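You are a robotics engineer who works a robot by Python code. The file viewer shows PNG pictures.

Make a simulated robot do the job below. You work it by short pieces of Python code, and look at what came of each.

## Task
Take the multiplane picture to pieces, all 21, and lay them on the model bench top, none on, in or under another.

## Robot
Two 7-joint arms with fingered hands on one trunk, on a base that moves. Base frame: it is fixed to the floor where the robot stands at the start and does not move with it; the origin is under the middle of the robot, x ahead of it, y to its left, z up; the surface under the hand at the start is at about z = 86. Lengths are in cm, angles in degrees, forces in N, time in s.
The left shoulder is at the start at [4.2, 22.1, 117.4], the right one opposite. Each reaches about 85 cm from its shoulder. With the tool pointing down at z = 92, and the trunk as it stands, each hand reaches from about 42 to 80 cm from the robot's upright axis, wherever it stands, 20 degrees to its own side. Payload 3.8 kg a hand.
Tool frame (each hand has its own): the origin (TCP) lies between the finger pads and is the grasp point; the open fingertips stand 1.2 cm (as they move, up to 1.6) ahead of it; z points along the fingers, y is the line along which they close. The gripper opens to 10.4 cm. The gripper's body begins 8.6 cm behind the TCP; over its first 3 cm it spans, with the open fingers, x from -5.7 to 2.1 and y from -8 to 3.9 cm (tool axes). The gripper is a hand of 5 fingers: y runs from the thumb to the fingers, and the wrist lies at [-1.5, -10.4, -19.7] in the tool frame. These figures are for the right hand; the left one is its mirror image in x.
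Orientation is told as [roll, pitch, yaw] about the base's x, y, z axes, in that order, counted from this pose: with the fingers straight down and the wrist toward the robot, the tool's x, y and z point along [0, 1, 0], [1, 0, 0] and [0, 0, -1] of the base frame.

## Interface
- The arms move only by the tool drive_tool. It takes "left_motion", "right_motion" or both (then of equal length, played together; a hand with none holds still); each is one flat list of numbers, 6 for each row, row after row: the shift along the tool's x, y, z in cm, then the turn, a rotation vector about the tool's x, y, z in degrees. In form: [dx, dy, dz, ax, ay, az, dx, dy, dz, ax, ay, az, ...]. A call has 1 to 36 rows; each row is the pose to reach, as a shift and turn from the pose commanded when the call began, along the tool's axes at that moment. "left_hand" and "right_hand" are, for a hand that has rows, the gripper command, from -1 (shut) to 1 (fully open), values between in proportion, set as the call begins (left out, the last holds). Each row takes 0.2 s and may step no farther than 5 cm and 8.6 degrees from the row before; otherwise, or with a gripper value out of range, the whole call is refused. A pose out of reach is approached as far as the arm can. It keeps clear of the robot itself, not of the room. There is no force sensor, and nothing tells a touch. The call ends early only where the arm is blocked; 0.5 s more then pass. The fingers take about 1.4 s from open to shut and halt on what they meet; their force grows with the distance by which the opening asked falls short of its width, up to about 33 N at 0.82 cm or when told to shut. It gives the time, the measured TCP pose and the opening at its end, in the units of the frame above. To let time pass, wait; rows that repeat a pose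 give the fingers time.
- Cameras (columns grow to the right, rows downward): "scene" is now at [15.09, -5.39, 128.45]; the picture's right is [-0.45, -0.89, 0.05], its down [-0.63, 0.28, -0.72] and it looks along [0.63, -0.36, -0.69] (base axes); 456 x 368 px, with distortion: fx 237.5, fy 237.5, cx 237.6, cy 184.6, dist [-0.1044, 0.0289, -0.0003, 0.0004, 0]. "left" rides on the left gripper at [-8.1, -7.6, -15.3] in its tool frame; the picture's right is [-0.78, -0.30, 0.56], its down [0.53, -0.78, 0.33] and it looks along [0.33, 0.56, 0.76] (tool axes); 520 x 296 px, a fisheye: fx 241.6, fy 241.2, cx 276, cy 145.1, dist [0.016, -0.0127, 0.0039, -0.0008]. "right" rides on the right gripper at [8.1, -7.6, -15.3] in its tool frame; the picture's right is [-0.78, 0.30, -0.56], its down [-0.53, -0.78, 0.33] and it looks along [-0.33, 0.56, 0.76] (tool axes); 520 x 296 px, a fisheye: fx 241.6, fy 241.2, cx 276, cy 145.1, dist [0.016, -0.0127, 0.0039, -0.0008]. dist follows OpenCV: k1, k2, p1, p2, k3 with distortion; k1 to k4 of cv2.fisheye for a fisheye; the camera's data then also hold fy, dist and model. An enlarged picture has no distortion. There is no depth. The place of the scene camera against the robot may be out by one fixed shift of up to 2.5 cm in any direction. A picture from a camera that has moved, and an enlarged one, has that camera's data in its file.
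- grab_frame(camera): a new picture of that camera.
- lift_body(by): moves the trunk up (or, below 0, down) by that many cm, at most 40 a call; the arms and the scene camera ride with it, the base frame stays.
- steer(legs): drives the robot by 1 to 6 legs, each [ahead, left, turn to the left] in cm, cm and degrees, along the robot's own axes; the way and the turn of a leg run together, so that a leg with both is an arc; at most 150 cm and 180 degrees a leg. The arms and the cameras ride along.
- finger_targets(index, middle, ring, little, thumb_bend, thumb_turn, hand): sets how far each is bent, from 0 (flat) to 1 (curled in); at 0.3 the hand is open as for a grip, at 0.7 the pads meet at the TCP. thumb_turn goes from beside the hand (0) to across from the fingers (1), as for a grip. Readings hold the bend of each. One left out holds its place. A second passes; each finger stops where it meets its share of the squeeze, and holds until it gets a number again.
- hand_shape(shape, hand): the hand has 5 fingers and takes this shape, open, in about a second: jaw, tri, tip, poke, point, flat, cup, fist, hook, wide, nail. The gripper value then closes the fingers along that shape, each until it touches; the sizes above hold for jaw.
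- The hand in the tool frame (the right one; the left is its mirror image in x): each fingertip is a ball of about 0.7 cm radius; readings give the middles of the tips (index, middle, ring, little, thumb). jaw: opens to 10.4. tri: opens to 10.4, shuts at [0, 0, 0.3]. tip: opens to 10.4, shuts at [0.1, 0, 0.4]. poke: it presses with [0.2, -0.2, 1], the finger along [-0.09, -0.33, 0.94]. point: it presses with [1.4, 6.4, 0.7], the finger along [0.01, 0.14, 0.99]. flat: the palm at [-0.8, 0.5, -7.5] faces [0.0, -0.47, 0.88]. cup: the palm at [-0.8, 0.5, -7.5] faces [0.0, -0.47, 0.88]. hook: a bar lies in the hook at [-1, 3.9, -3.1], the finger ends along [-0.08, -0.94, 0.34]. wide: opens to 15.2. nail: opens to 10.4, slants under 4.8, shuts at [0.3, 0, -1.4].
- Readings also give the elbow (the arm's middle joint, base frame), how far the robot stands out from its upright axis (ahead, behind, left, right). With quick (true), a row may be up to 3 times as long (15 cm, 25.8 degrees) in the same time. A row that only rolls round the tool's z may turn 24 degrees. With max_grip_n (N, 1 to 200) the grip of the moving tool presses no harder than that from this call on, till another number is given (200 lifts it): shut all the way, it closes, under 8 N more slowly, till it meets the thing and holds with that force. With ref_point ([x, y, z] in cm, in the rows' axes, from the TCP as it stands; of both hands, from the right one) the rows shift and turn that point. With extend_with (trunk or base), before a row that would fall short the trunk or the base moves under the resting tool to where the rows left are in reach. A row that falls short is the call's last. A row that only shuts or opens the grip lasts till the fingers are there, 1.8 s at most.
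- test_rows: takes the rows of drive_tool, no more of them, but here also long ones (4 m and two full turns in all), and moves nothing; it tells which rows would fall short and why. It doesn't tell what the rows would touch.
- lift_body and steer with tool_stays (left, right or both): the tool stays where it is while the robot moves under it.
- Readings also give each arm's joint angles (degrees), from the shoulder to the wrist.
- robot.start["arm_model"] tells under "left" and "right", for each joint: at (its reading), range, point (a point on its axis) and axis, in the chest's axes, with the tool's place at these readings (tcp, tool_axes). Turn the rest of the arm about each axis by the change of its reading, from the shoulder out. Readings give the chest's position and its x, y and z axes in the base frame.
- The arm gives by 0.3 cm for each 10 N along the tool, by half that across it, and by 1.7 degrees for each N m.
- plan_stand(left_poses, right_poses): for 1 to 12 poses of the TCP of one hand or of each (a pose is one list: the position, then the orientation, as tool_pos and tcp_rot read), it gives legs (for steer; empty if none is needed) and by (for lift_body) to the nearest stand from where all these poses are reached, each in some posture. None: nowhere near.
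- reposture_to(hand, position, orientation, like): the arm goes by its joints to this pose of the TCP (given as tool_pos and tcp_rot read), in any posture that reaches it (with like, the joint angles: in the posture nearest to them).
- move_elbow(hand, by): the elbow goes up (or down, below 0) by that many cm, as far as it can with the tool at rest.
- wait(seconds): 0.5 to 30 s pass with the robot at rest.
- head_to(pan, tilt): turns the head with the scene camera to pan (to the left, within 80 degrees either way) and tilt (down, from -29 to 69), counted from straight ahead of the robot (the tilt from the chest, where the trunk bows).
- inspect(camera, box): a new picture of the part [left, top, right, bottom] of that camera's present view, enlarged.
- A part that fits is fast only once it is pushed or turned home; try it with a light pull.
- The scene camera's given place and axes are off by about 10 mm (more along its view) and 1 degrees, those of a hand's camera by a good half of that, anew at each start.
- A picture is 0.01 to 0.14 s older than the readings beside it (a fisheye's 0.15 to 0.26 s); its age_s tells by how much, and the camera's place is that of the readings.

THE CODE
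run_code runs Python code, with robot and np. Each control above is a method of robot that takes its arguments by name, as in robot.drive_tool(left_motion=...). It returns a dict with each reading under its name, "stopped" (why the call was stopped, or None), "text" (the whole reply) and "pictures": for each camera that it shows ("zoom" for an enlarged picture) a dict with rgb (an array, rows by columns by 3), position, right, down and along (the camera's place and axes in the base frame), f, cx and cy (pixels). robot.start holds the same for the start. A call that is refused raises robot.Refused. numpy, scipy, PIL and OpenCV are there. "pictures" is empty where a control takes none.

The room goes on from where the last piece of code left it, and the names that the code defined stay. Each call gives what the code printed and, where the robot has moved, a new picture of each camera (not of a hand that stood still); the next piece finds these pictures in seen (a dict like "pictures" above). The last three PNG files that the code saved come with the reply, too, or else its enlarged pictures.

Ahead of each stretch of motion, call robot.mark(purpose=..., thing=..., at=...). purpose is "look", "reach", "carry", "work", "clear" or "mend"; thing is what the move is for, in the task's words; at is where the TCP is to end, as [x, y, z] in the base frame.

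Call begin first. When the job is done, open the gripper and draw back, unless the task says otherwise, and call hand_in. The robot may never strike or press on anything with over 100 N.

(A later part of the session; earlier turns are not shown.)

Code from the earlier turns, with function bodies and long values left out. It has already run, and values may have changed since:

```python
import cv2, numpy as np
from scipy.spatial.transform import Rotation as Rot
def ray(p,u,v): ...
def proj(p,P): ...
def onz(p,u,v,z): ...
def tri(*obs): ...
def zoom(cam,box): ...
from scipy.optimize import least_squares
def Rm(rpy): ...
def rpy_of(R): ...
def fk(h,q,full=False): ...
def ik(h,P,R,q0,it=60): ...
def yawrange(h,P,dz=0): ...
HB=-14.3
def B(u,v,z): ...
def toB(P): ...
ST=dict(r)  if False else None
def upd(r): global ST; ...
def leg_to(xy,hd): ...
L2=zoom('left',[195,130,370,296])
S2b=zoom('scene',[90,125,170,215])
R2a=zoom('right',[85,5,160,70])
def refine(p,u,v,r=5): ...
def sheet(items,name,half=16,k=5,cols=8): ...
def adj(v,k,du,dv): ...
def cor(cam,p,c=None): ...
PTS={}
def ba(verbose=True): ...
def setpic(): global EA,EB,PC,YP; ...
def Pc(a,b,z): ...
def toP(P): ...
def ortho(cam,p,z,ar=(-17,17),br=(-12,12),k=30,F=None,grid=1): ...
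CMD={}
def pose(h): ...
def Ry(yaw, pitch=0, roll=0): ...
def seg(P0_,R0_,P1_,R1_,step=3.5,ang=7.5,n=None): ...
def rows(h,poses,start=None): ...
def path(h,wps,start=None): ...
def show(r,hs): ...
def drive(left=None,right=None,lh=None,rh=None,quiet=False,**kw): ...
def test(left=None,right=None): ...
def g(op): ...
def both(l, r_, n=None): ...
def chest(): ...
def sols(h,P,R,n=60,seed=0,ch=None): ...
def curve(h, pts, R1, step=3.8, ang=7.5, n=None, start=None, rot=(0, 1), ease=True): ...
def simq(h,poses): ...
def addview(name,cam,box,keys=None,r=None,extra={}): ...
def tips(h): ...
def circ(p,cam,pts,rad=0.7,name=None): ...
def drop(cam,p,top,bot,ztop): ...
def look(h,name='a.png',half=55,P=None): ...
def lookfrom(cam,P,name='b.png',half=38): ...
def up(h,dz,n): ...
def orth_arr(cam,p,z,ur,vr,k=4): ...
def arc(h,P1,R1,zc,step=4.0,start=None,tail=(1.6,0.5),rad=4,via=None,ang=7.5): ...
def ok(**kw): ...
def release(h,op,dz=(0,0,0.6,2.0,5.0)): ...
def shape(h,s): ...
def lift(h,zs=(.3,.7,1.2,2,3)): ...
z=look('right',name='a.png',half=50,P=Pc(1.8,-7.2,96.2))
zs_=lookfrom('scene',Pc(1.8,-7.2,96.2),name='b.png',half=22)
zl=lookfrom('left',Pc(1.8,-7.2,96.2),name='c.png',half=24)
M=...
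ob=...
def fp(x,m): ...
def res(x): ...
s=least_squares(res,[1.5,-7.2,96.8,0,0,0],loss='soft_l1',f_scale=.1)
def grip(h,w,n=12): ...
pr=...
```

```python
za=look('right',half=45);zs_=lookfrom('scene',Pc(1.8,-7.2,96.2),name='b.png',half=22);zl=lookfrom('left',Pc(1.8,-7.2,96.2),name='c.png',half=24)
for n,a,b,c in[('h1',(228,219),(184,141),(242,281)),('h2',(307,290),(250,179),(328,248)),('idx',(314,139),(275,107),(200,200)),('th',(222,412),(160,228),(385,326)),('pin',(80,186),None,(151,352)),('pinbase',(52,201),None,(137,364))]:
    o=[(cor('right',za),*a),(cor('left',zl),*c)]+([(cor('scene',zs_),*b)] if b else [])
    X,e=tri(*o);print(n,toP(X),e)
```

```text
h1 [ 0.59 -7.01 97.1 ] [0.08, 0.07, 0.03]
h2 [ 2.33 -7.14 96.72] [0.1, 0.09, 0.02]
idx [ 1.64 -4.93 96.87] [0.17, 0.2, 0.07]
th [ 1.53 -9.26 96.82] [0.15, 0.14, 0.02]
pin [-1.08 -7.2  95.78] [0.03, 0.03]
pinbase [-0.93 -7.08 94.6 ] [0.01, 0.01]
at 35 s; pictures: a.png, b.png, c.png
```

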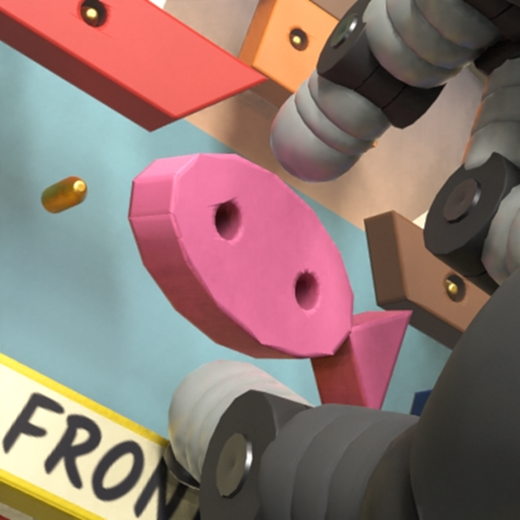

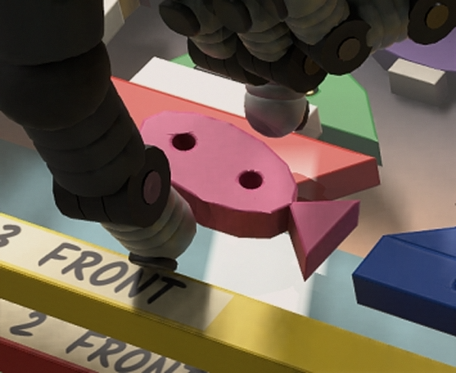

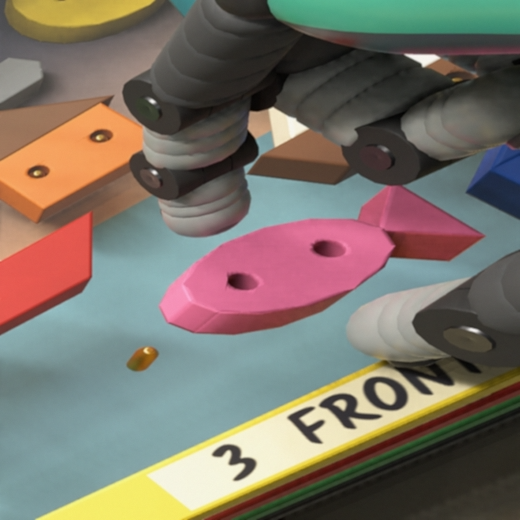

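```python
r=drive(right=[(Pc(1.4,-6.7,97.05),Ry(YP)),(Pc(1.4,-6.7,96.85),Ry(YP))],quiet=True)
r=grip('right',2.15,10)
look('right',half=45);lookfrom('left',Pc(1.8,-7.2,96.2),name='c.png',half=24);
```

```text
t 36.9 stopped: None
right P [ 56.34 -27.04  96.8 ] pic [ 1.41 -6.72 96.8 ] rot [0.0, 0.2, -40.6] err [-0.02  0.01 -0.05] open 1.1 q [94.4, 2.5, -89.1, 87.2, 52.9, -103.0, 106.6]
   tips idx [0.1  1.19 0.47] th [-0.03 -1.88  0.38] mid [-0.81 -0.35 -5.17] bend [0.65, 0.96, 0.98, 0.99, 0.65, 1.0]
   tips pic [ 1.3  -5.53 96.33] [ 1.44 -8.6  96.43]
at 37 s; pictures: scene, right, a.png, c.png
```

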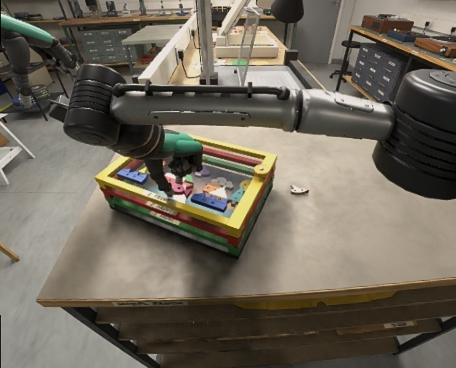

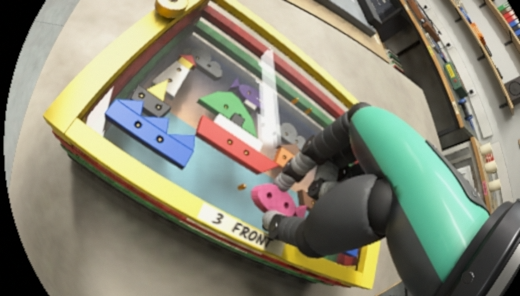

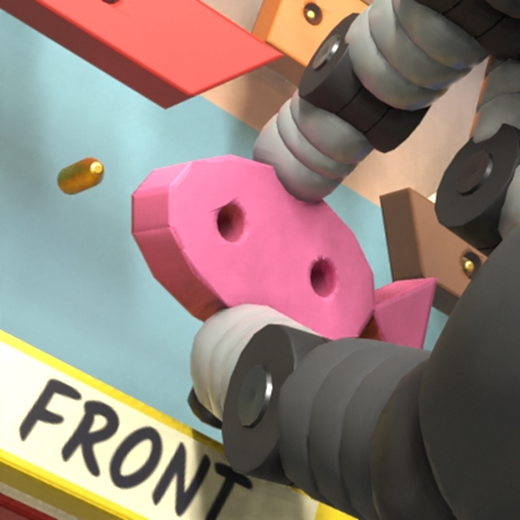

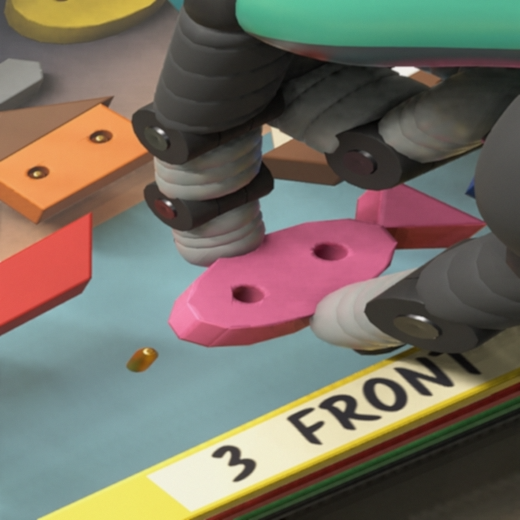

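```python
def tipd(h): t=np.array(ST[h+'_fingertips']);return float(np.linalg.norm(t[0]-t[4]))
def grip(h,w,n=12,slack=1.35):
    r=drive(**{h:[CMD[h]],h[0]+'h':-1},max_grip_n=n,quiet=True)
    for i in range(3):
        d=tipd(h)
        if d<w+slack:break
        print('still',round(d,2),r['time']);r=upd(robot.wait(seconds=0.6))
        if abs(d-tipd(h))<0.04:break
    show(r,[h]);T=tips(h);print('   tips pic',toP(T[0]),toP(T[4]),'dist',round(tipd(h),2));return r
robot.mark(purpose='carry',thing='fish figure',at=list(B(68,24,87.3)))
r=lift('right',(.5,1.3,2.6));print(tipd('right'))
if tipd('right')>2.7:
    pr=arc('right',B(68,24,87.3),Ry(HB,0,-12),102)
    if ok(right=pr): r=drive(right=pr);print(tipd('right'))
look('right',half=45);
```

```text
t 38.1 stopped: None
right P [ 56.32 -26.93  99.47] pic [ 1.34 -6.81 99.47] rot [0.0, 0.2, -40.5] err [-0.04  0.12  0.02] open 1.15 q [97.3, 2.4, -87.7, 87.2, 55.4, -104.4, 105.7]
   tips idx [0.1  1.19 0.47] th [-0.11 -1.95  0.26] mid [-0.81 -0.24 -5.85] bend [0.65, 1.0, 1.0, 1.0, 0.64, 1.0]
3.1540133163954778
t 41.8 stopped: None
right P [ 52.76 -71.49  87.31] pic [37.42 19.57 87.31] rot [-12.0, 0.1, -14.3] err [-0.    0.03  0.01] open 1.15 q [86.4, 66.5, -94.4, 99.0, 48.8, -54.9, 44.1]
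   tips idx [0.12 1.2  0.33] th [ 0.   -1.97  0.34] mid [-0.81 -0.24 -5.85] bend [0.65, 1.0, 1.0, 1.0, 0.64, 1.0]
3.172286241813623
at 42 s; pictures: scene, right, a.png
```

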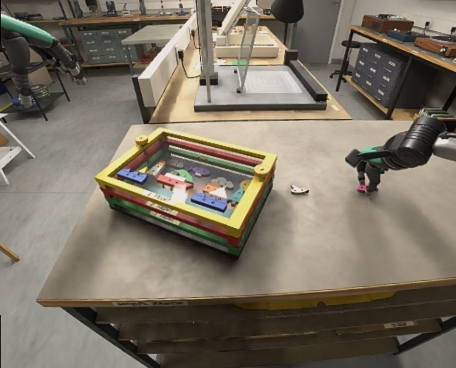

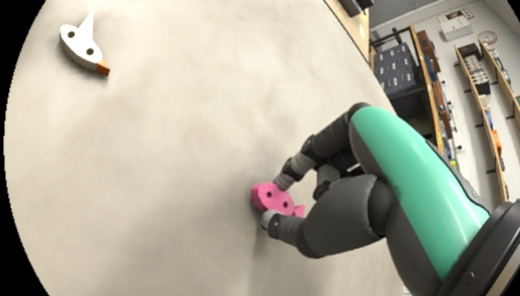

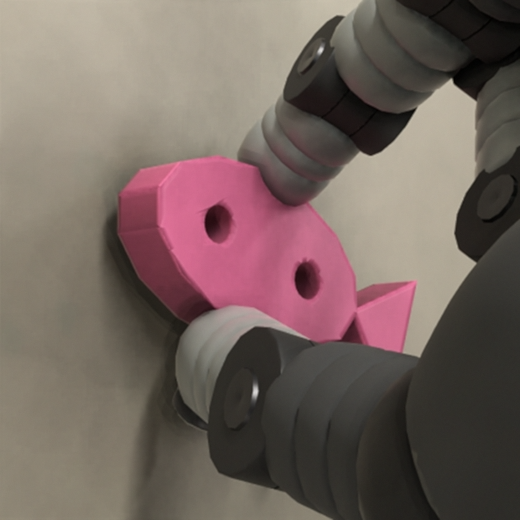

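```python
robot.mark(purpose='clear',thing='fish figure',at=list(CMD['right'][0]+[0,0,4]))
r=release('right',3.4,dz=(0,0,0,0.6,2.5))
Rf=Ry(YP+90)
robot.mark(purpose='reach',thing='right wave figure',at=list(Pc(8.55,-7.6,96.35)))
pr=arc('right',Pc(8.55,-7.6,97.8),Rf,102,tail=None)
if ok(right=pr):
    r=drive(right=pr,rh=g(7.1));T=tips('right');print(toP(T[0]),toP(T[4]))
    za=look('right',half=70);zs_=lookfrom('scene',T[4],half=20);zl=lookfrom('right',T[4],name='c.png',half=30)
```

```text
t 47.4 stopped: None
right P [ 51.16 -31.89  97.92] pic [ 8.46 -7.48 97.92] rot [0.0, 0.1, 49.2] err [ 0.15 -0.01  0.12] open 6.89 q [93.5, 37.4, -86.3, 109.4, 82.5, -55.9, 9.9]
   tips idx [-0.02  4.23  0.38] th [-0.08 -4.4   0.34] mid [-0.9  -0.27 -4.69] bend [0.42, 0.93, 0.95, 0.96, 0.44, 1.0]
[ 4.23 -7.46 97.53] [12.86 -7.41 97.59]
at 47 s; pictures: scene, right, a.png, b.png, c.png
```

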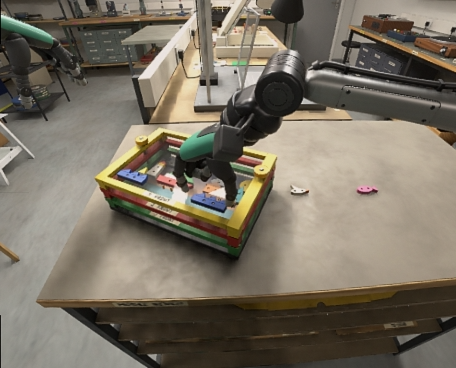

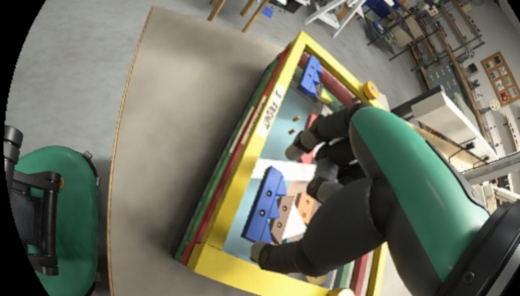

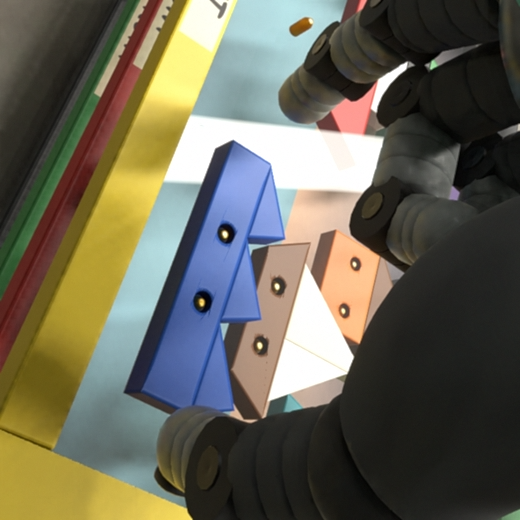

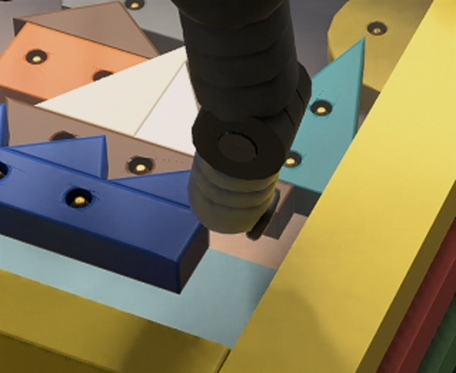

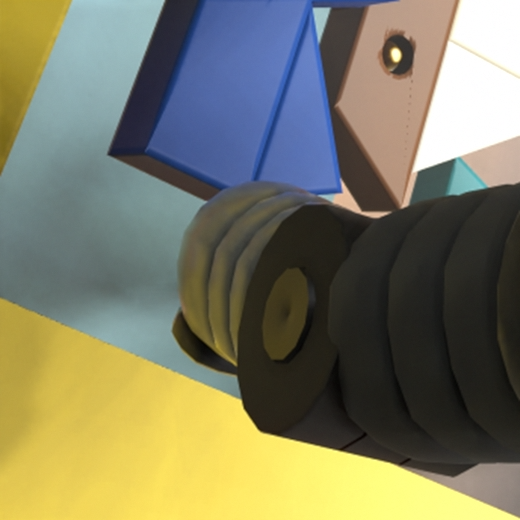

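```python
q=cor('scene',zs_);print(toP(q['position']))
for n,uv,z_ in[('ballL',(188,190),97.59),('ballR',(272,205),97.59),('nailtip',(254,239),97.0),('nailback',(279,197),97.5),('waveEnd',(179,263),96.16),('waveEnd2',(209,230),96.16),('bar',(229,348),96.05),('bar2',(330,178),96.05)]:print(n,toP(onz(q,*uv,z_)))
q=cor('right',zl)
for n,uv,z_ in[('ballL',(270,182),97.59),('nail',(205,366),97.2),('nail2',(236,374),97.5),('waveEnd',(148,150),96.16),('waveEnd2',(255,184),96.16),('bar',(0,298),96.05),('bar2',(230,390),96.05)]:print(n,toP(onz(q,*uv,z_)))
```

```text
[ 24.89 -32.1  126.48]
ballL [12.19 -7.78 97.59]
ballR [13.72 -7.51 97.59]
nailtip [13.54 -7.9  97.  ]
nailback [13.72 -7.2  97.5 ]
waveEnd [12.2  -8.29 96.16]
waveEnd2 [12.36 -7.34 96.16]
bar [13.83 -9.65 96.05]
bar2 [13.86 -5.12 96.05]
ballL [12.39 -7.61 97.59]
nail [14.   -7.46 97.2 ]
nail2 [14.   -7.29 97.5 ]
waveEnd [12.3  -8.28 96.16]
waveEnd2 [12.14 -6.99 96.16]
bar [14.03 -9.14 96.05]
bar2 [13.97 -6.48 96.05]
at 47 s; pictures: none, as the robot has not moved
```

```python
r=drive(right=[(Pc(8.52,-7.65,z_),Rf) for z_ in(97.2,96.7,96.35)])
r=grip('right',6.6,12)
za=look('right',half=70);zs_=lookfrom('scene',tips('right')[[0,4]].mean(0),half=36)
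```

```text
t 48.5 stopped: None
right P [ 51.09 -31.81  96.6 ] pic [ 8.45 -7.59 96.6 ] rot [0.0, -0.1, 49.2] err [0.1  0.01 0.25] open 6.89 q [93.2, 37.5, -88.6, 109.3, 81.3, -53.6, 10.3]
   tips idx [-0.02  4.23  0.38] th [-0.08 -4.4   0.34] mid [-0.9  -0.27 -4.69] bend [0.42, 0.93, 0.95, 0.96, 0.44, 1.0]
t 49.8 stopped: None
right P [ 50.98 -31.83  96.37] pic [ 8.53 -7.66 96.37] rot [0.0, -0.1, 49.2] err [-0.01 -0.01  0.02] open 6.02 q [93.1, 37.6, -88.6, 109.5, 81.2, -53.7, 10.4]
   tips idx [-0.06  3.61  0.47] th [ 0.   -4.03  0.35] mid [-0.93 -0.26 -5.22] bend [0.48, 0.96, 0.98, 0.99, 0.46, 1.0]
   tips pic [ 4.92 -7.59 95.91] [12.56 -7.66 96.01] dist 7.64
at 50 s; pictures: scene, right, a.png, b.png
```

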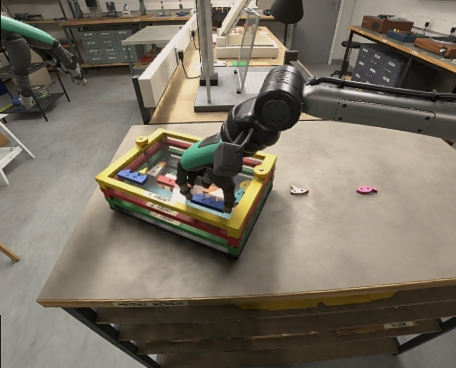

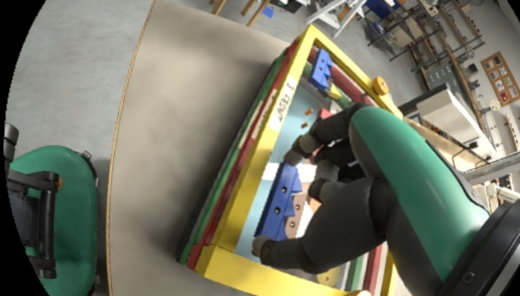

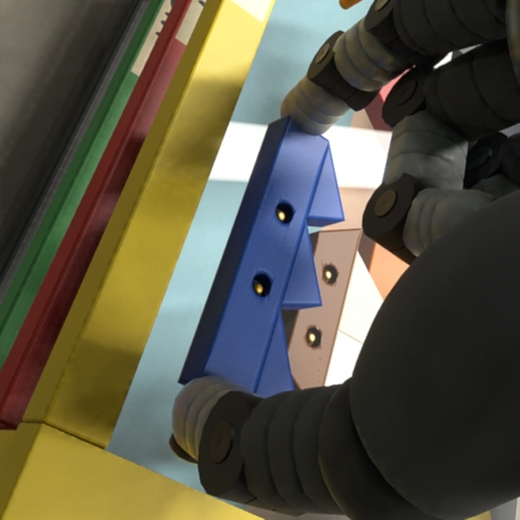

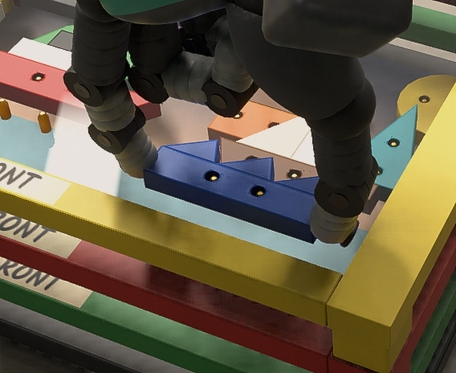

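```python
robot.mark(purpose='work',thing='right wave figure',at=list(CMD['right'][0]+[0,0,3]))
r=lift('right',(.3,.7,1.3,2.4));print(tipd('right'));look('right',half=70,name='b.png')
if tipd('right')>7.3:
    robot.mark(purpose='carry',thing='right wave figure',at=list(B(69,19,87.35)))
    pr=arc('right',B(69,19,87.35),Ry(HB+90),101.5)
    if ok(right=pr): r=drive(right=pr);print(tipd('right'))
look('right',half=70);
```

```text
t 51.2 stopped: None
right P [ 51.04 -31.77  98.83] pic [ 8.45 -7.65 98.83] rot [0.0, -0.1, 49.2] err [0.05 0.05 0.08] open 4.94 q [94.9, 37.4, -86.5, 109.4, 83.7, -56.2, 10.2]
   tips idx [0.09 3.21 0.36] th [-0.09 -3.51  0.27] mid [-0.89 -0.2  -5.85] bend [0.51, 1.0, 1.0, 1.0, 0.49, 1.0]
6.723012717524785
at 51 s; pictures: scene, right, b.png, a.png
```

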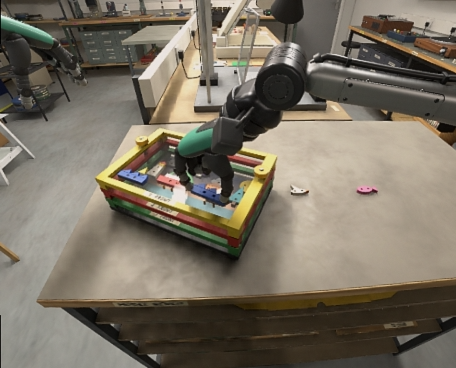

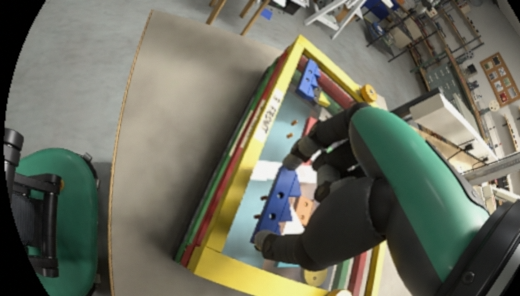

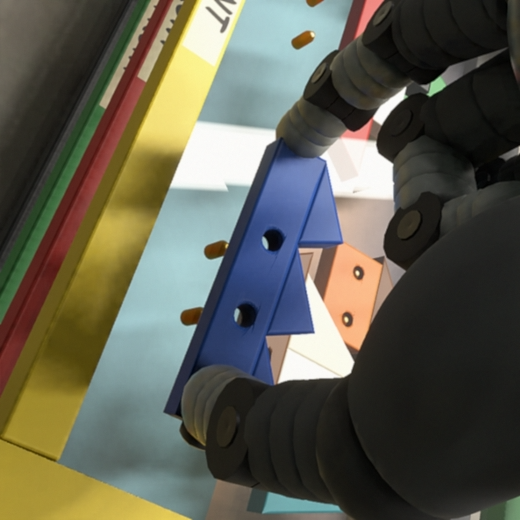

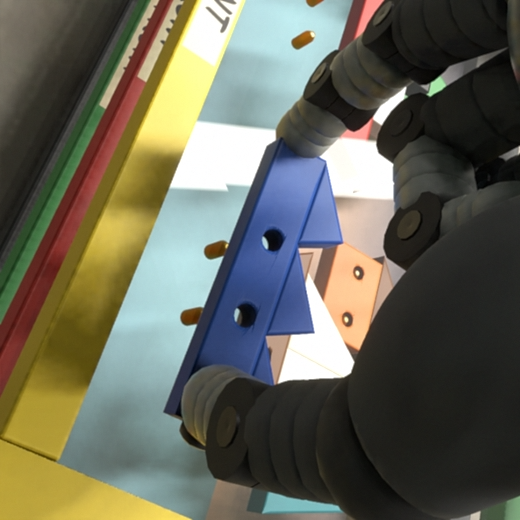

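```python
zs_=lookfrom('scene',tips('right')[[0,4]].mean(0),half=30);zl=lookfrom('right',tips('right')[4],name='c.png',half=30);zl=lookfrom('right',tips('right')[0],name='a.png',half=30)
```

```text
at 51 s; pictures: b.png, c.png, a.png
```

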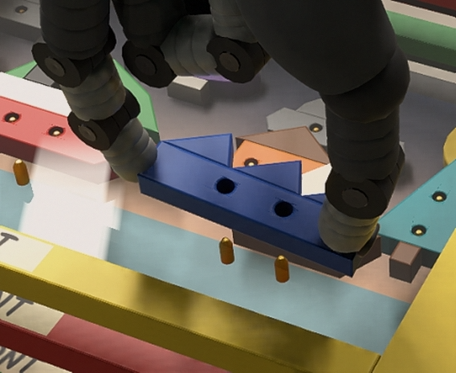

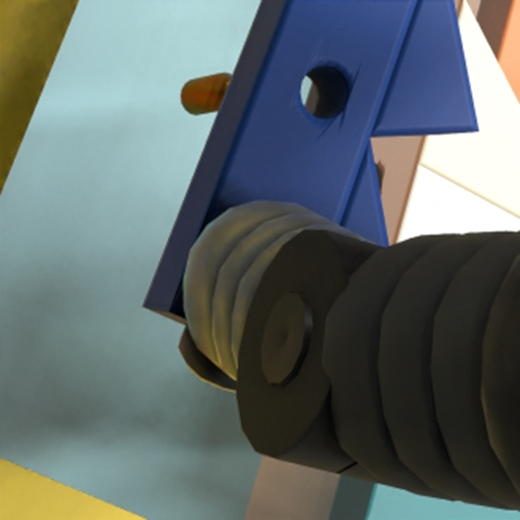

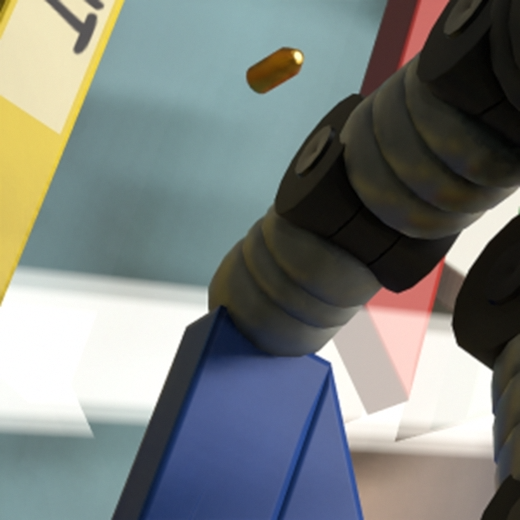

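```python
za=look('right',half=70)
def fitpose(M,ob,x0):
    def res(x): return np.concatenate([(proj(cor(c,p),fp(x,M[k]))[0]-uv)/p['f']*(30 if c=='scene' else 20) for c,p,o in ob for k,uv in o.items()])
    s=least_squares(res,x0,loss='soft_l1',f_scale=.1);print(s.x[:3],np.degrees(s.x[3:]),np.abs(s.fun).max().round(2));return s.x
M=dict(h1=(-.9,0,0),h2=(.9,0,0),fl=(-3.3,-.7,0),flb=(-3.3,-.7,-.95),fr=(3.3,-.7,0),frb=(3.3,-.7,-.95),t1=(-1.6,1.7,0),t2=(.6,1.7,0))
x=fitpose(M,[('scene',zs_,dict(h1=(225,186),h2=(283,209),fl=(139,175),flb=(141,195),fr=(354,258),frb=(353,276),t1=(232,134),t2=(300,162))),('right',za,dict(h1=(273,240),h2=(245,315),fl=(280,139),flb=(267,146),frb=(164,412),t1=(341,244),t2=(313,332)))],[8.7,-7.6,98.2,0,0,0])
for k in M:print(k,toP(fp(x,M[k])))
T=tips('right');print(toP(T[0]),toP(T[4]))
```

```text
[ 9.04 -7.09 97.83] [8.72 7.52 0.48] 0.31
h1 [ 8.15 -7.1  97.94]
h2 [ 9.93 -7.07 97.71]
fl [ 5.77 -7.84 98.15]
flb [ 5.64 -7.7  97.22]
fr [12.31 -7.72 97.29]
frb [12.19 -7.58 96.36]
t1 [ 7.46 -5.44 98.29]
t2 [ 9.64 -5.4  98.01]
[ 5.24 -7.74 98.48] [11.96 -7.56 98.55]
at 51 s; pictures: a.png
```

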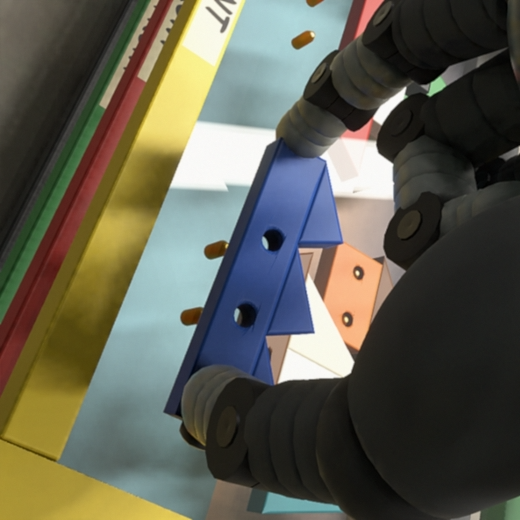

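```python
robot.mark(purpose='carry',thing='right wave figure',at=list(B(69,19,87.75)))
P0_,R0_=CMD['right']
pr=path('right',[(P0_+[0,0,.8]+EA*1.0,None,dict(n=1))]);R1=Ry(HB+90,7)
pr+=curve('right',[B(50,13,100.5),B(69,19,97),B(69,19,89)],R1,step=2.8,start=pr[-1])+[(B(69,19,88.2),R1),(B(69,19,87.75),R1)]
print(np.array([toP(p) for p,_ in pr]))
if ok(right=pr): r=drive(right=pr);print(tipd('right'))
za=look('right',half=70);zs_=lookfrom('scene',tips('right')[[0,4]].mean(0),half=26)
```

```text
[[ 9.52 -7.65 99.55]
 [11.83 -6.32 99.65]
 [14.12 -4.93 99.7 ]
 [16.37 -3.5  99.69]
 [18.6  -2.02 99.61]
 [20.79 -0.51 99.48]
 [22.96  1.04 99.28]
 [25.1   2.62 99.  ]
 [27.21  4.22 98.64]
 [29.28  5.84 98.19]
 [31.32  7.48 97.63]
 [33.3   9.12 96.93]
 [35.23 10.76 96.06]
 [37.06 12.36 94.96]
 [38.73 13.85 93.51]
 [40.04 15.06 91.54]
 [40.57 15.56 89.  ]
 [40.57 15.56 88.2 ]
 [40.57 15.56 87.75]]
t 55.3 stopped: None
right P [ 47.72 -71.3   87.81] pic [40.57 15.63 87.81] rot [0.1, 7.1, 75.8] err [ 0.05 -0.04  0.06] open 4.94 q [81.8, 59.9, -82.1, 68.3, 115.1, -79.8, -86.8]
   tips idx [0.09 3.21 0.36] th [-0.09 -3.51  0.27] mid [-0.89 -0.2  -5.85] bend [0.51, 1.0, 1.0, 1.0, 0.49, 1.0]
6.723012717524785
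at 55 s; pictures: scene, right, a.png, b.png
```

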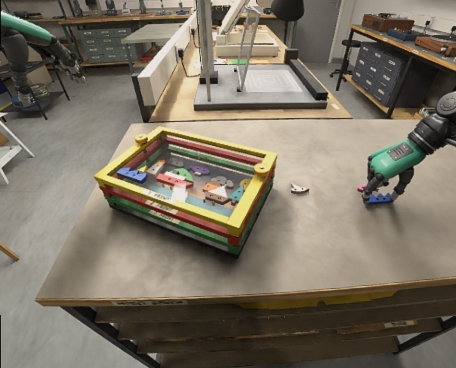

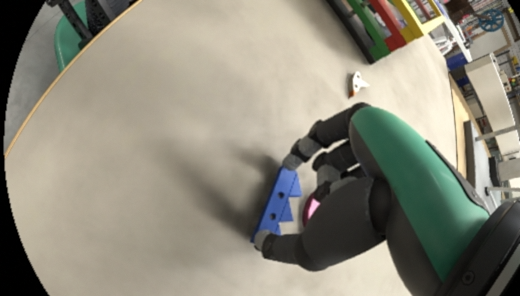

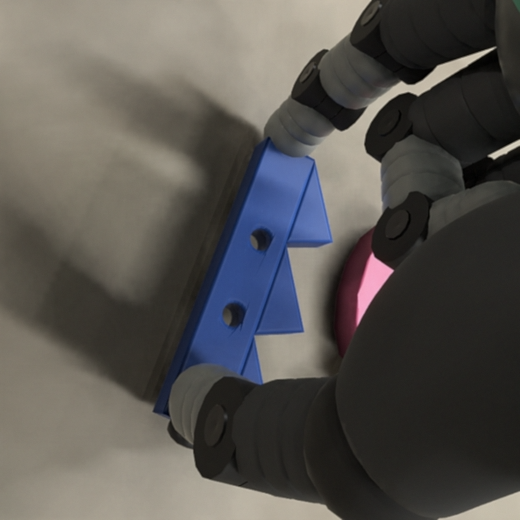

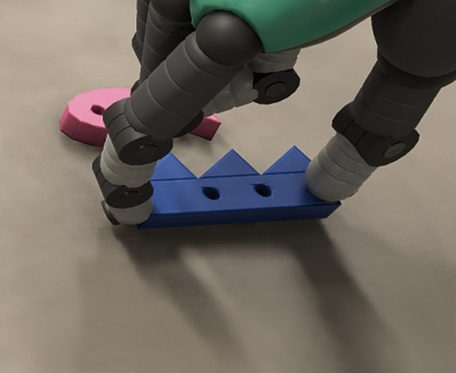

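```python
P,R=CMD['right'];r=drive(right=[(P-[0,0,.2],R)],quiet=True)
robot.mark(purpose='clear',thing='right wave figure',at=list(CMD['right'][0]+[0,0,4]))
r=release('right',7.3,dz=(0,0,0,0.3,1.2,3.5));show(r,['right'])
NR=PTS['nutR'].copy();NL=PTS['nutL'].copy();print(NR,NL)
# nut geometry from the earlier close views
q=cor('right',R2a)
for n,uv in[('l',(209,219)),('r',(305,257)),('f',(282,263)),('rod',(257,229))]:print(n,toP(onz(q,*uv,97.55)))
ortho('left',L2,97.55,(11,19),(-1,7),k=60).save('a.png');ortho('scene',S2b,97.55,(-19,-11),(-1,7),k=60).save('b.png')
for y0 in(-90,-70,-50):
    pr=arc('right',np.r_[NR[:2],97.6],Ry(HB+y0),103)
    q=simq('right',pr);print(y0,len(pr),q[-1].round(0),test(right=pr)[:150])
    tr=[(pr[-1][0],Ry(HB+y)) for y in range(y0+20,200,20)]
    print(simq('right',pr+tr)[len(pr):].round(0))
```

```text
t 58.6 stopped: None
right P [ 47.58 -71.19  91.17] pic [40.58 15.45 91.17] rot [0.0, 7.0, 75.8] err [-0.09  0.07  0.12] open 7.73 q [86.0, 61.0, -83.1, 69.9, 115.9, -82.3, -84.6]
   tips idx [0.08 4.47 0.37] th [ 0.04 -4.56  0.3 ] mid [-0.9  -0.24 -4.77] bend [0.41, 0.93, 0.95, 0.96, 0.4, 0.99]
[ 54.92 -43.62  97.71] [ 74.36 -21.01  97.69]
l [14.18  1.81 97.55]
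r [16.12  4.15 97.55]
f [16.33  3.19 97.55]
rod [14.71  3.17 97.55]
-90 28 [ 108.   10. -106.   75.   87. -113.  150.    0.] every row is in reach
right fingertips at the last pose, as now bent (base frame): [[53.8, -47.9, 97.2], [54.1, -43.1, 102.3], [52.7, -42.3, 103.1], [
[[ 111.   15. -107.   87.   80. -105.  137.    0.]
 [ 113.   21. -108.   97.   73.  -97.  124.    0.]
 [ 115.   28. -110.  105.   67.  -86.  109.    0.]
 [ 115.   35. -110.  111.   63.  -74.   91.    0.]
 [ 115.   41. -111.  112.   65.  -61.   70.    0.]
 [ 115.   45. -111.  110.   75.  -49.   43.    0.]
 [ 112.   47. -108.  104.   94.  -44.    7.    0.]
 [ 106.   45. -102.   96.  112.  -50.  -27.    0.]
 [ 101.   40.  -97.   85.  123.  -62.  -54.    0.]
 [  99.   33.  -94.   73.  128.  -77.  -75.    0.]
 [  98.   25.  -93.   61.  129.  -91.  -94.    0.]
 [  98.   16.  -94.   50.  127. -104. -112.    0.]
 [ 100.    7.  -98.   40.  124. -114. -133.    0.]
 [ 109.   -1. -126.   37.  140. -114. -157.    0.]]
-70 25 [ 102.   17.  -97.   87.   71. -113.  135.    0.] every row is in reach
right fingertips at the last pose, as now bent (base frame): [[55.3, -48.0, 97.2], [54.0, -43.4, 102.3], [52.3, -43.2, 103.1], [
[[ 104.   23.  -99.   97.   65. -104.  121.    0.]
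 [ 106.   30. -100.  105.   61.  -93.  105.    0.]
 [ 106.   37. -100.  111.   58.  -80.   88.    0.]
 [ 106.   43. -100.  112.   61.  -66.   67.    0.]
 [ 105.   47. -100.  110.   71.  -55.   40.    0.]
 [ 104.   48.  -98.  104.   89.  -49.    7.    0.]
 [ 100.   46.  -94.   96.  107.  -54.  -25.    0.]
 [  96.   41.  -90.   85.  118.  -65.  -52.    0.]
 [  95.   33.  -87.   73.  123.  -79.  -73.    0.]
 [  95.   25.  -87.   61.  125.  -93.  -92.    0.]
 [  96.   16.  -88.   50.  123. -106. -111.    0.]
 [ 100.    7.  -98.   40.  124. -114. -133.    0.]
 [ 109.   -1. -126.   37.  140. -114. -157.    0.]]
-50 23 [  99.   24.  -93.   97.   60. -108.  119.    0.] every row is in reach
right fingertips at the last pose, as now bent (base frame): [[56.8, -47.6, 97.2], [54.0, -43.8, 102.3], [52.3, -44.1, 103.1], [
[[ 100.   31.  -94.  105.   57.  -96.  103.    0.]
 [ 101.   38.  -94.  111.   56.  -83.   86.    0.]
 [ 100.   44.  -94.  112.   59.  -69.   65.    0.]
 [ 100.   48.  -94.  110.   69.  -58.   39.    0.]
 [  99.   48.  -92.  104.   87.  -52.    7.    0.]
 [  96.   46.  -89.   96.  104.  -56.  -25.    0.]
 [  93.   41.  -85.   85.  115.  -67.  -51.    0.]
 [  93.   33.  -83.   73.  120.  -81.  -72.    0.]
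 [  93.   25.  -84.   61.  122.  -95.  -91.    0.]
 [  95.   16.  -85.   50.  120. -107. -110.    0.]
 [ 100.    7.  -98.   40.  124. -114. -132.    0.]
 [ 109.   -1. -126.   37.  140. -114. -157.    0.]]
at 59 s; pictures: scene, right, a.png, b.png
```

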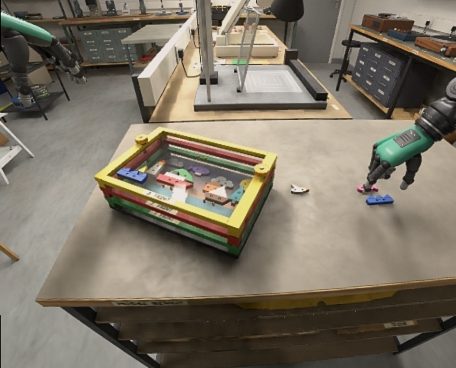

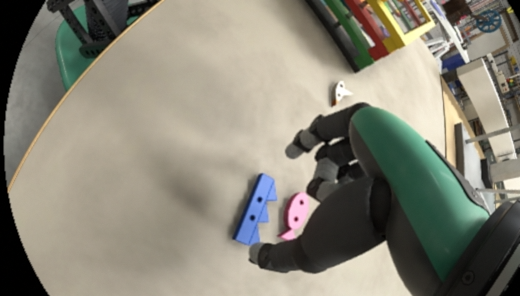

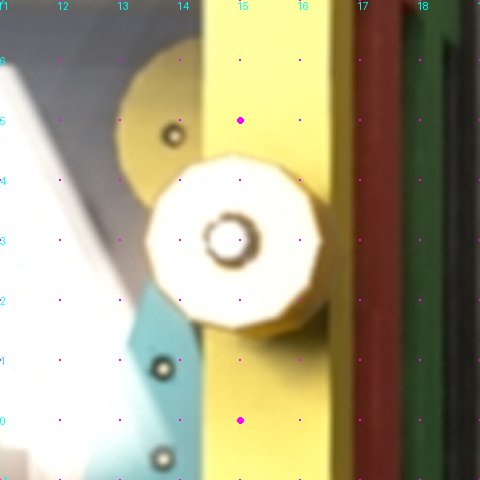

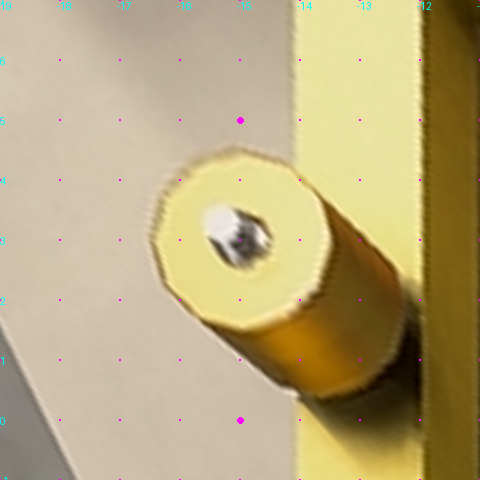

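```python
Y0=YP-15
robot.mark(purpose='reach',thing='right nut',at=[NR[0],NR[1],97.4])
pr=arc('right',np.r_[NR[:2],97.4],Ry(Y0),101.5,ang=8.3)
if ok(right=pr):
    r=drive(right=pr,rh=g(4.4));T=tips('right');print(toP(T[0]),toP(T[4]))
    za=look('right',half=45);zs_=lookfrom('scene',NR,half=22)
P,R=CMD['right']
print(test(right=[(P+[0,0,.01*i],Ry(Y0+20*i)) for i in range(1,11)])[:300])
```

```text
t 62.8 stopped: None
right P [ 54.81 -43.66  97.41] pic [15.    2.97 97.41] rot [-0.1, -0.3, -55.6] err [-0.11 -0.04  0.01] open 4.23 q [97.6, 27.0, -91.1, 101.6, 56.5, -104.7, 111.4]
   tips idx [0.03 2.87 0.4 ] th [-0.03 -2.98  0.37] mid [-0.86 -0.43 -4.67] bend [0.53, 0.93, 0.95, 0.96, 0.54, 1.0]
[15.71  5.75 97.02] [14.26  0.08 97.02]
right hand would fall short: row 9, 10 (row 9: joint 3, 7 at its end (1 is at the shoulder); short by 0.1 cm and 80.0 degrees; another posture of the arm reaches the last pose; with extend_with the robot looks for a place from which the rows are in reach)
right fingertips at the last pose, as now be
at 63 s; pictures: scene, right, a.png, b.png
```

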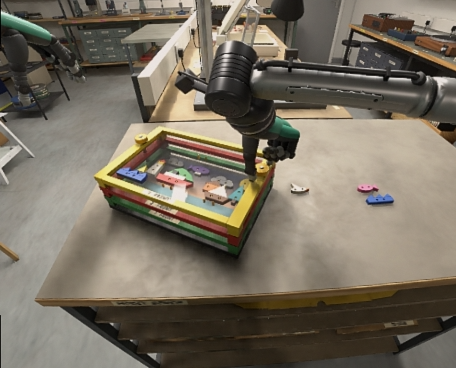

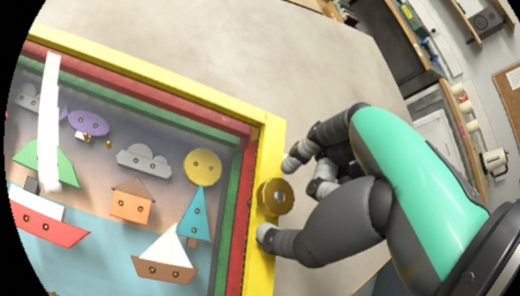

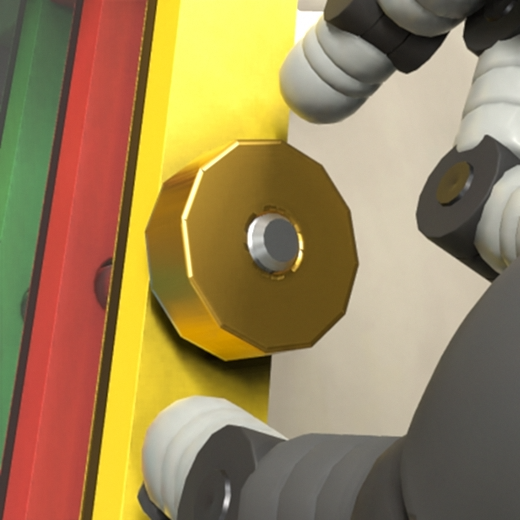

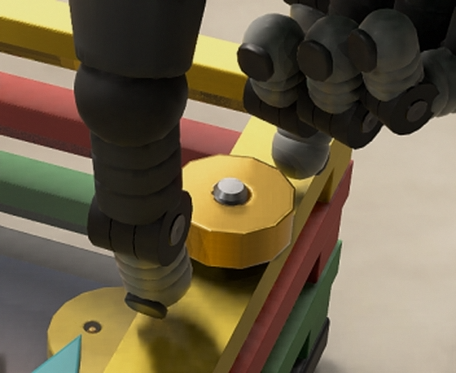

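```python
def roll_rows(total,dz=0,step=22.5):
    n=int(np.ceil(abs(total)/step));out=[]
    for i in range(1,n+1):out+=[0,0,-dz*i/n,0,0,-total*i/n]
    return [float(x) for x in out]
def turn(h,total,dz=0,hand=None,step=22.5,pre=0):
    a={h+'_motion':[0.]*6*pre+roll_rows(total,dz,step)}
    if hand is not None:a[h+'_hand']=float(hand)
    r=upd(robot.drive_tool(**a));P,R=CMD[h];CMD[h]=(P+[0,0,dz],Rot.from_euler('z',total,degrees=True).as_matrix()@R)
    if r['stopped']:print('STOPPED',r['text'][:500]);CMD[h]=pose(h)
    show(r,[h]);return r
print(robot.test_rows(right_motion=roll_rows(210,0.1))['text'][:300])
print(robot.test_rows(right_motion=roll_rows(180,0.1))['text'][:300])
robot.mark(purpose='work',thing='right nut',at=[NR[0],NR[1],97.5])
P,R=CMD['right'];CMD_=(P-0.1*EA,R)
r=drive(right=[CMD_],rh=-1,max_grip_n=16,quiet=True)
r=grip('right',2.9,16)
look('right',half=45,name='c.png')
r=turn('right',180,0.1,step=18);print(tipd('right'))
za=look('right',half=45);zs_=lookfrom('scene',NR,half=22)
```

```text
every row is in reach
right fingertips at the last pose, as now bent (base frame): [[52.3, -42.4, 97.1], [55.7, -43.0, 102.2], [56.6, -41.7, 103.0], [57.2, -40.7, 103.7], [57.6, -44.9, 97.2]]
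every row is in reach
right fingertips at the last pose, as now bent (base frame): [[53.3, -41.2, 97.1], [55.9, -43.5, 102.2], [57.4, -42.8, 103.0], [58.3, -42.3, 103.7], [56.6, -46.1, 97.2]]
t 64.2 stopped: None
right P [ 54.96 -43.57  97.48] pic [14.83  3.02 97.48] rot [-0.1, -0.2, -55.6] err [-0.02 -0.02  0.08] open 2.29 q [97.6, 26.8, -91.0, 101.4, 56.4, -104.6, 111.3]
   tips idx [0.1  1.8  0.46] th [-0.04 -1.79  0.35] mid [-0.93 -0.44 -4.93] bend [0.61, 0.94, 0.97, 0.98, 0.61, 1.0]
   tips pic [15.2   4.79 97.03] [14.41  1.28 97.12] dist 3.59
t 66.7 stopped: None
right P [ 55.12 -43.54  97.58] pic [14.71  3.12 97.58] rot [0.0, -0.5, 124.3] err [0.14 0.01 0.08] open 2.07 q [92.1, 20.8, -81.1, 56.2, 119.4, -101.3, -98.9]
   tips idx [-0.06  1.78  0.35] th [ 0.2  -1.93  0.32] mid [-0.82 -0.3  -5.91] bend [0.61, 1.0, 1.0, 1.0, 0.61, 1.0]
3.71922034840637
at 67 s; pictures: scene, right, c.png, a.png, b.png
```

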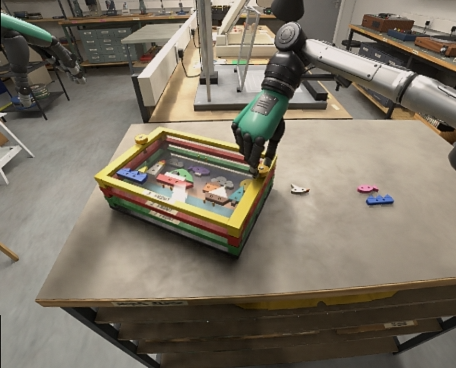

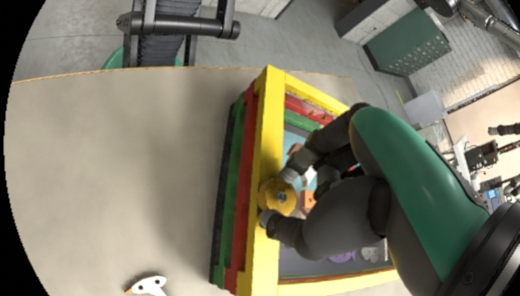

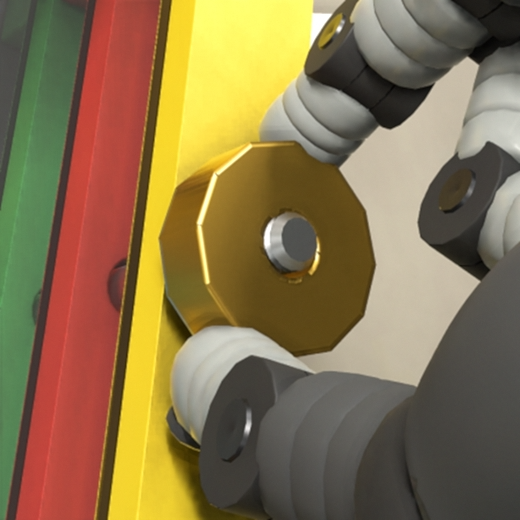

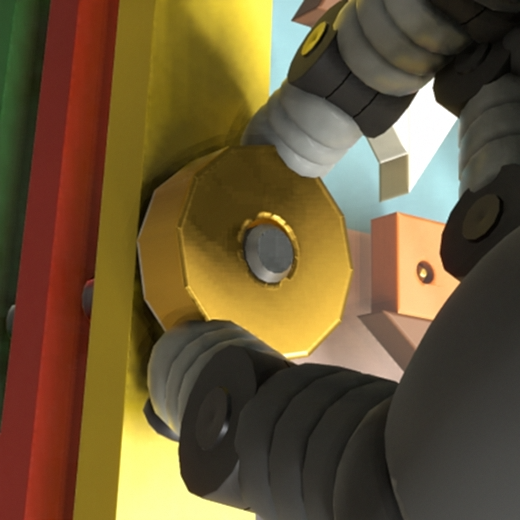

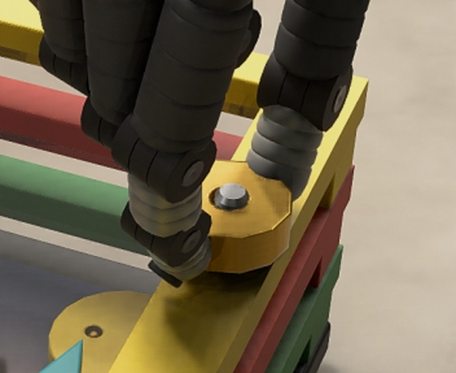

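```python
prev=zs_
r=lift('right',(.2,.4));print(tipd('right'))
za=look('right',half=45);zs_=lookfrom('scene',NR,half=22)
```

```text
t 67.4 stopped: None
right P [ 55.01 -43.48  97.97] pic [14.73  3.   97.97] rot [-0.1, -0.1, 124.3] err [0.03 0.07 0.07] open 2.09 q [92.3, 20.9, -80.9, 56.5, 119.2, -101.4, -98.6]
   tips idx [-0.06  1.78  0.35] th [ 0.07 -1.89  0.29] mid [-0.82 -0.3  -5.91] bend [0.61, 1.0, 1.0, 1.0, 0.61, 1.0]
3.6727918536176265
at 67 s; pictures: scene, right, a.png, b.png
```

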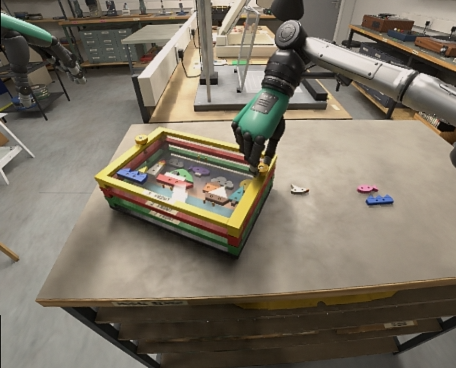

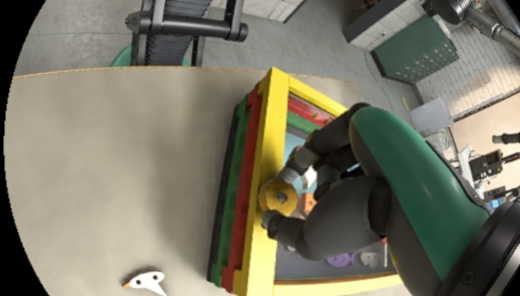

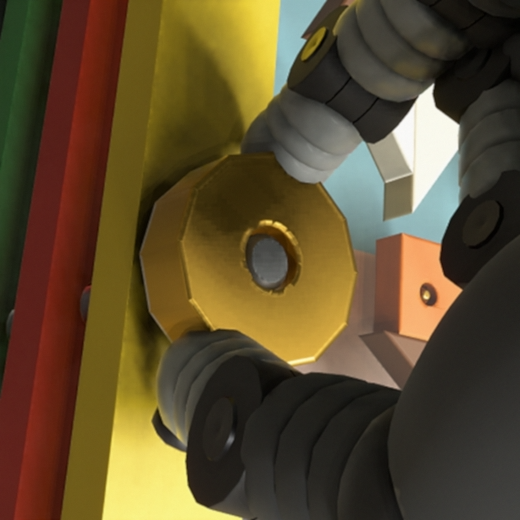

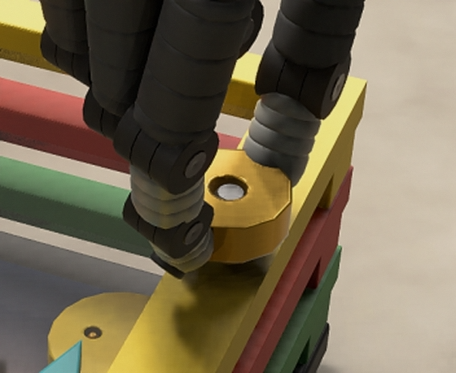

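```python
r=lift('right',(.5,1.1,1.8,2.6));print(tipd('right'));lookfrom('scene',NR,half=22,name='c.png')
if tipd('right')>3.4:
    robot.mark(purpose='carry',thing='right nut',at=list(B(60.5,24,87.65)))
    pr=arc('right',B(60.5,24,87.65),Ry(HB+45),101,ang=8.3)
    if ok(right=pr): r=drive(right=pr);print(tipd('right'))
za=look('right',half=45);zs_=lookfrom('scene',tips('right')[[0,4]].mean(0),half=22)
```

```text
t 68.6 stopped: None
right P [ 55.01 -43.32 100.54] pic [ 14.61   2.89 100.54] rot [-0.1, 0.0, 124.2] err [0.03 0.23 0.04] open 2.08 q [94.3, 20.6, -79.3, 56.1, 119.8, -103.7, -96.8]
   tips idx [-0.06  1.78  0.35] th [ 0.07 -1.89  0.29] mid [-0.82 -0.3  -5.91] bend [0.61, 1.0, 1.0, 1.0, 0.61, 1.0]
3.6727918536176265
t 72.0 stopped: None
right P [ 54.52 -64.2   87.67] pic [30.75 16.15 87.67] rot [-0.2, -0.3, 30.8] err [-0.09  0.05  0.02] open 2.03 q [81.3, 62.0, -86.3, 85.3, 101.6, -46.0, -30.3]
   tips idx [-0.06  1.78  0.35] th [ 0.07 -1.89  0.29] mid [-0.82 -0.3  -5.91] bend [0.61, 1.0, 1.0, 1.0, 0.62, 1.0]
3.6727918536176265
at 72 s; pictures: scene, right, c.png, a.png, b.png
```

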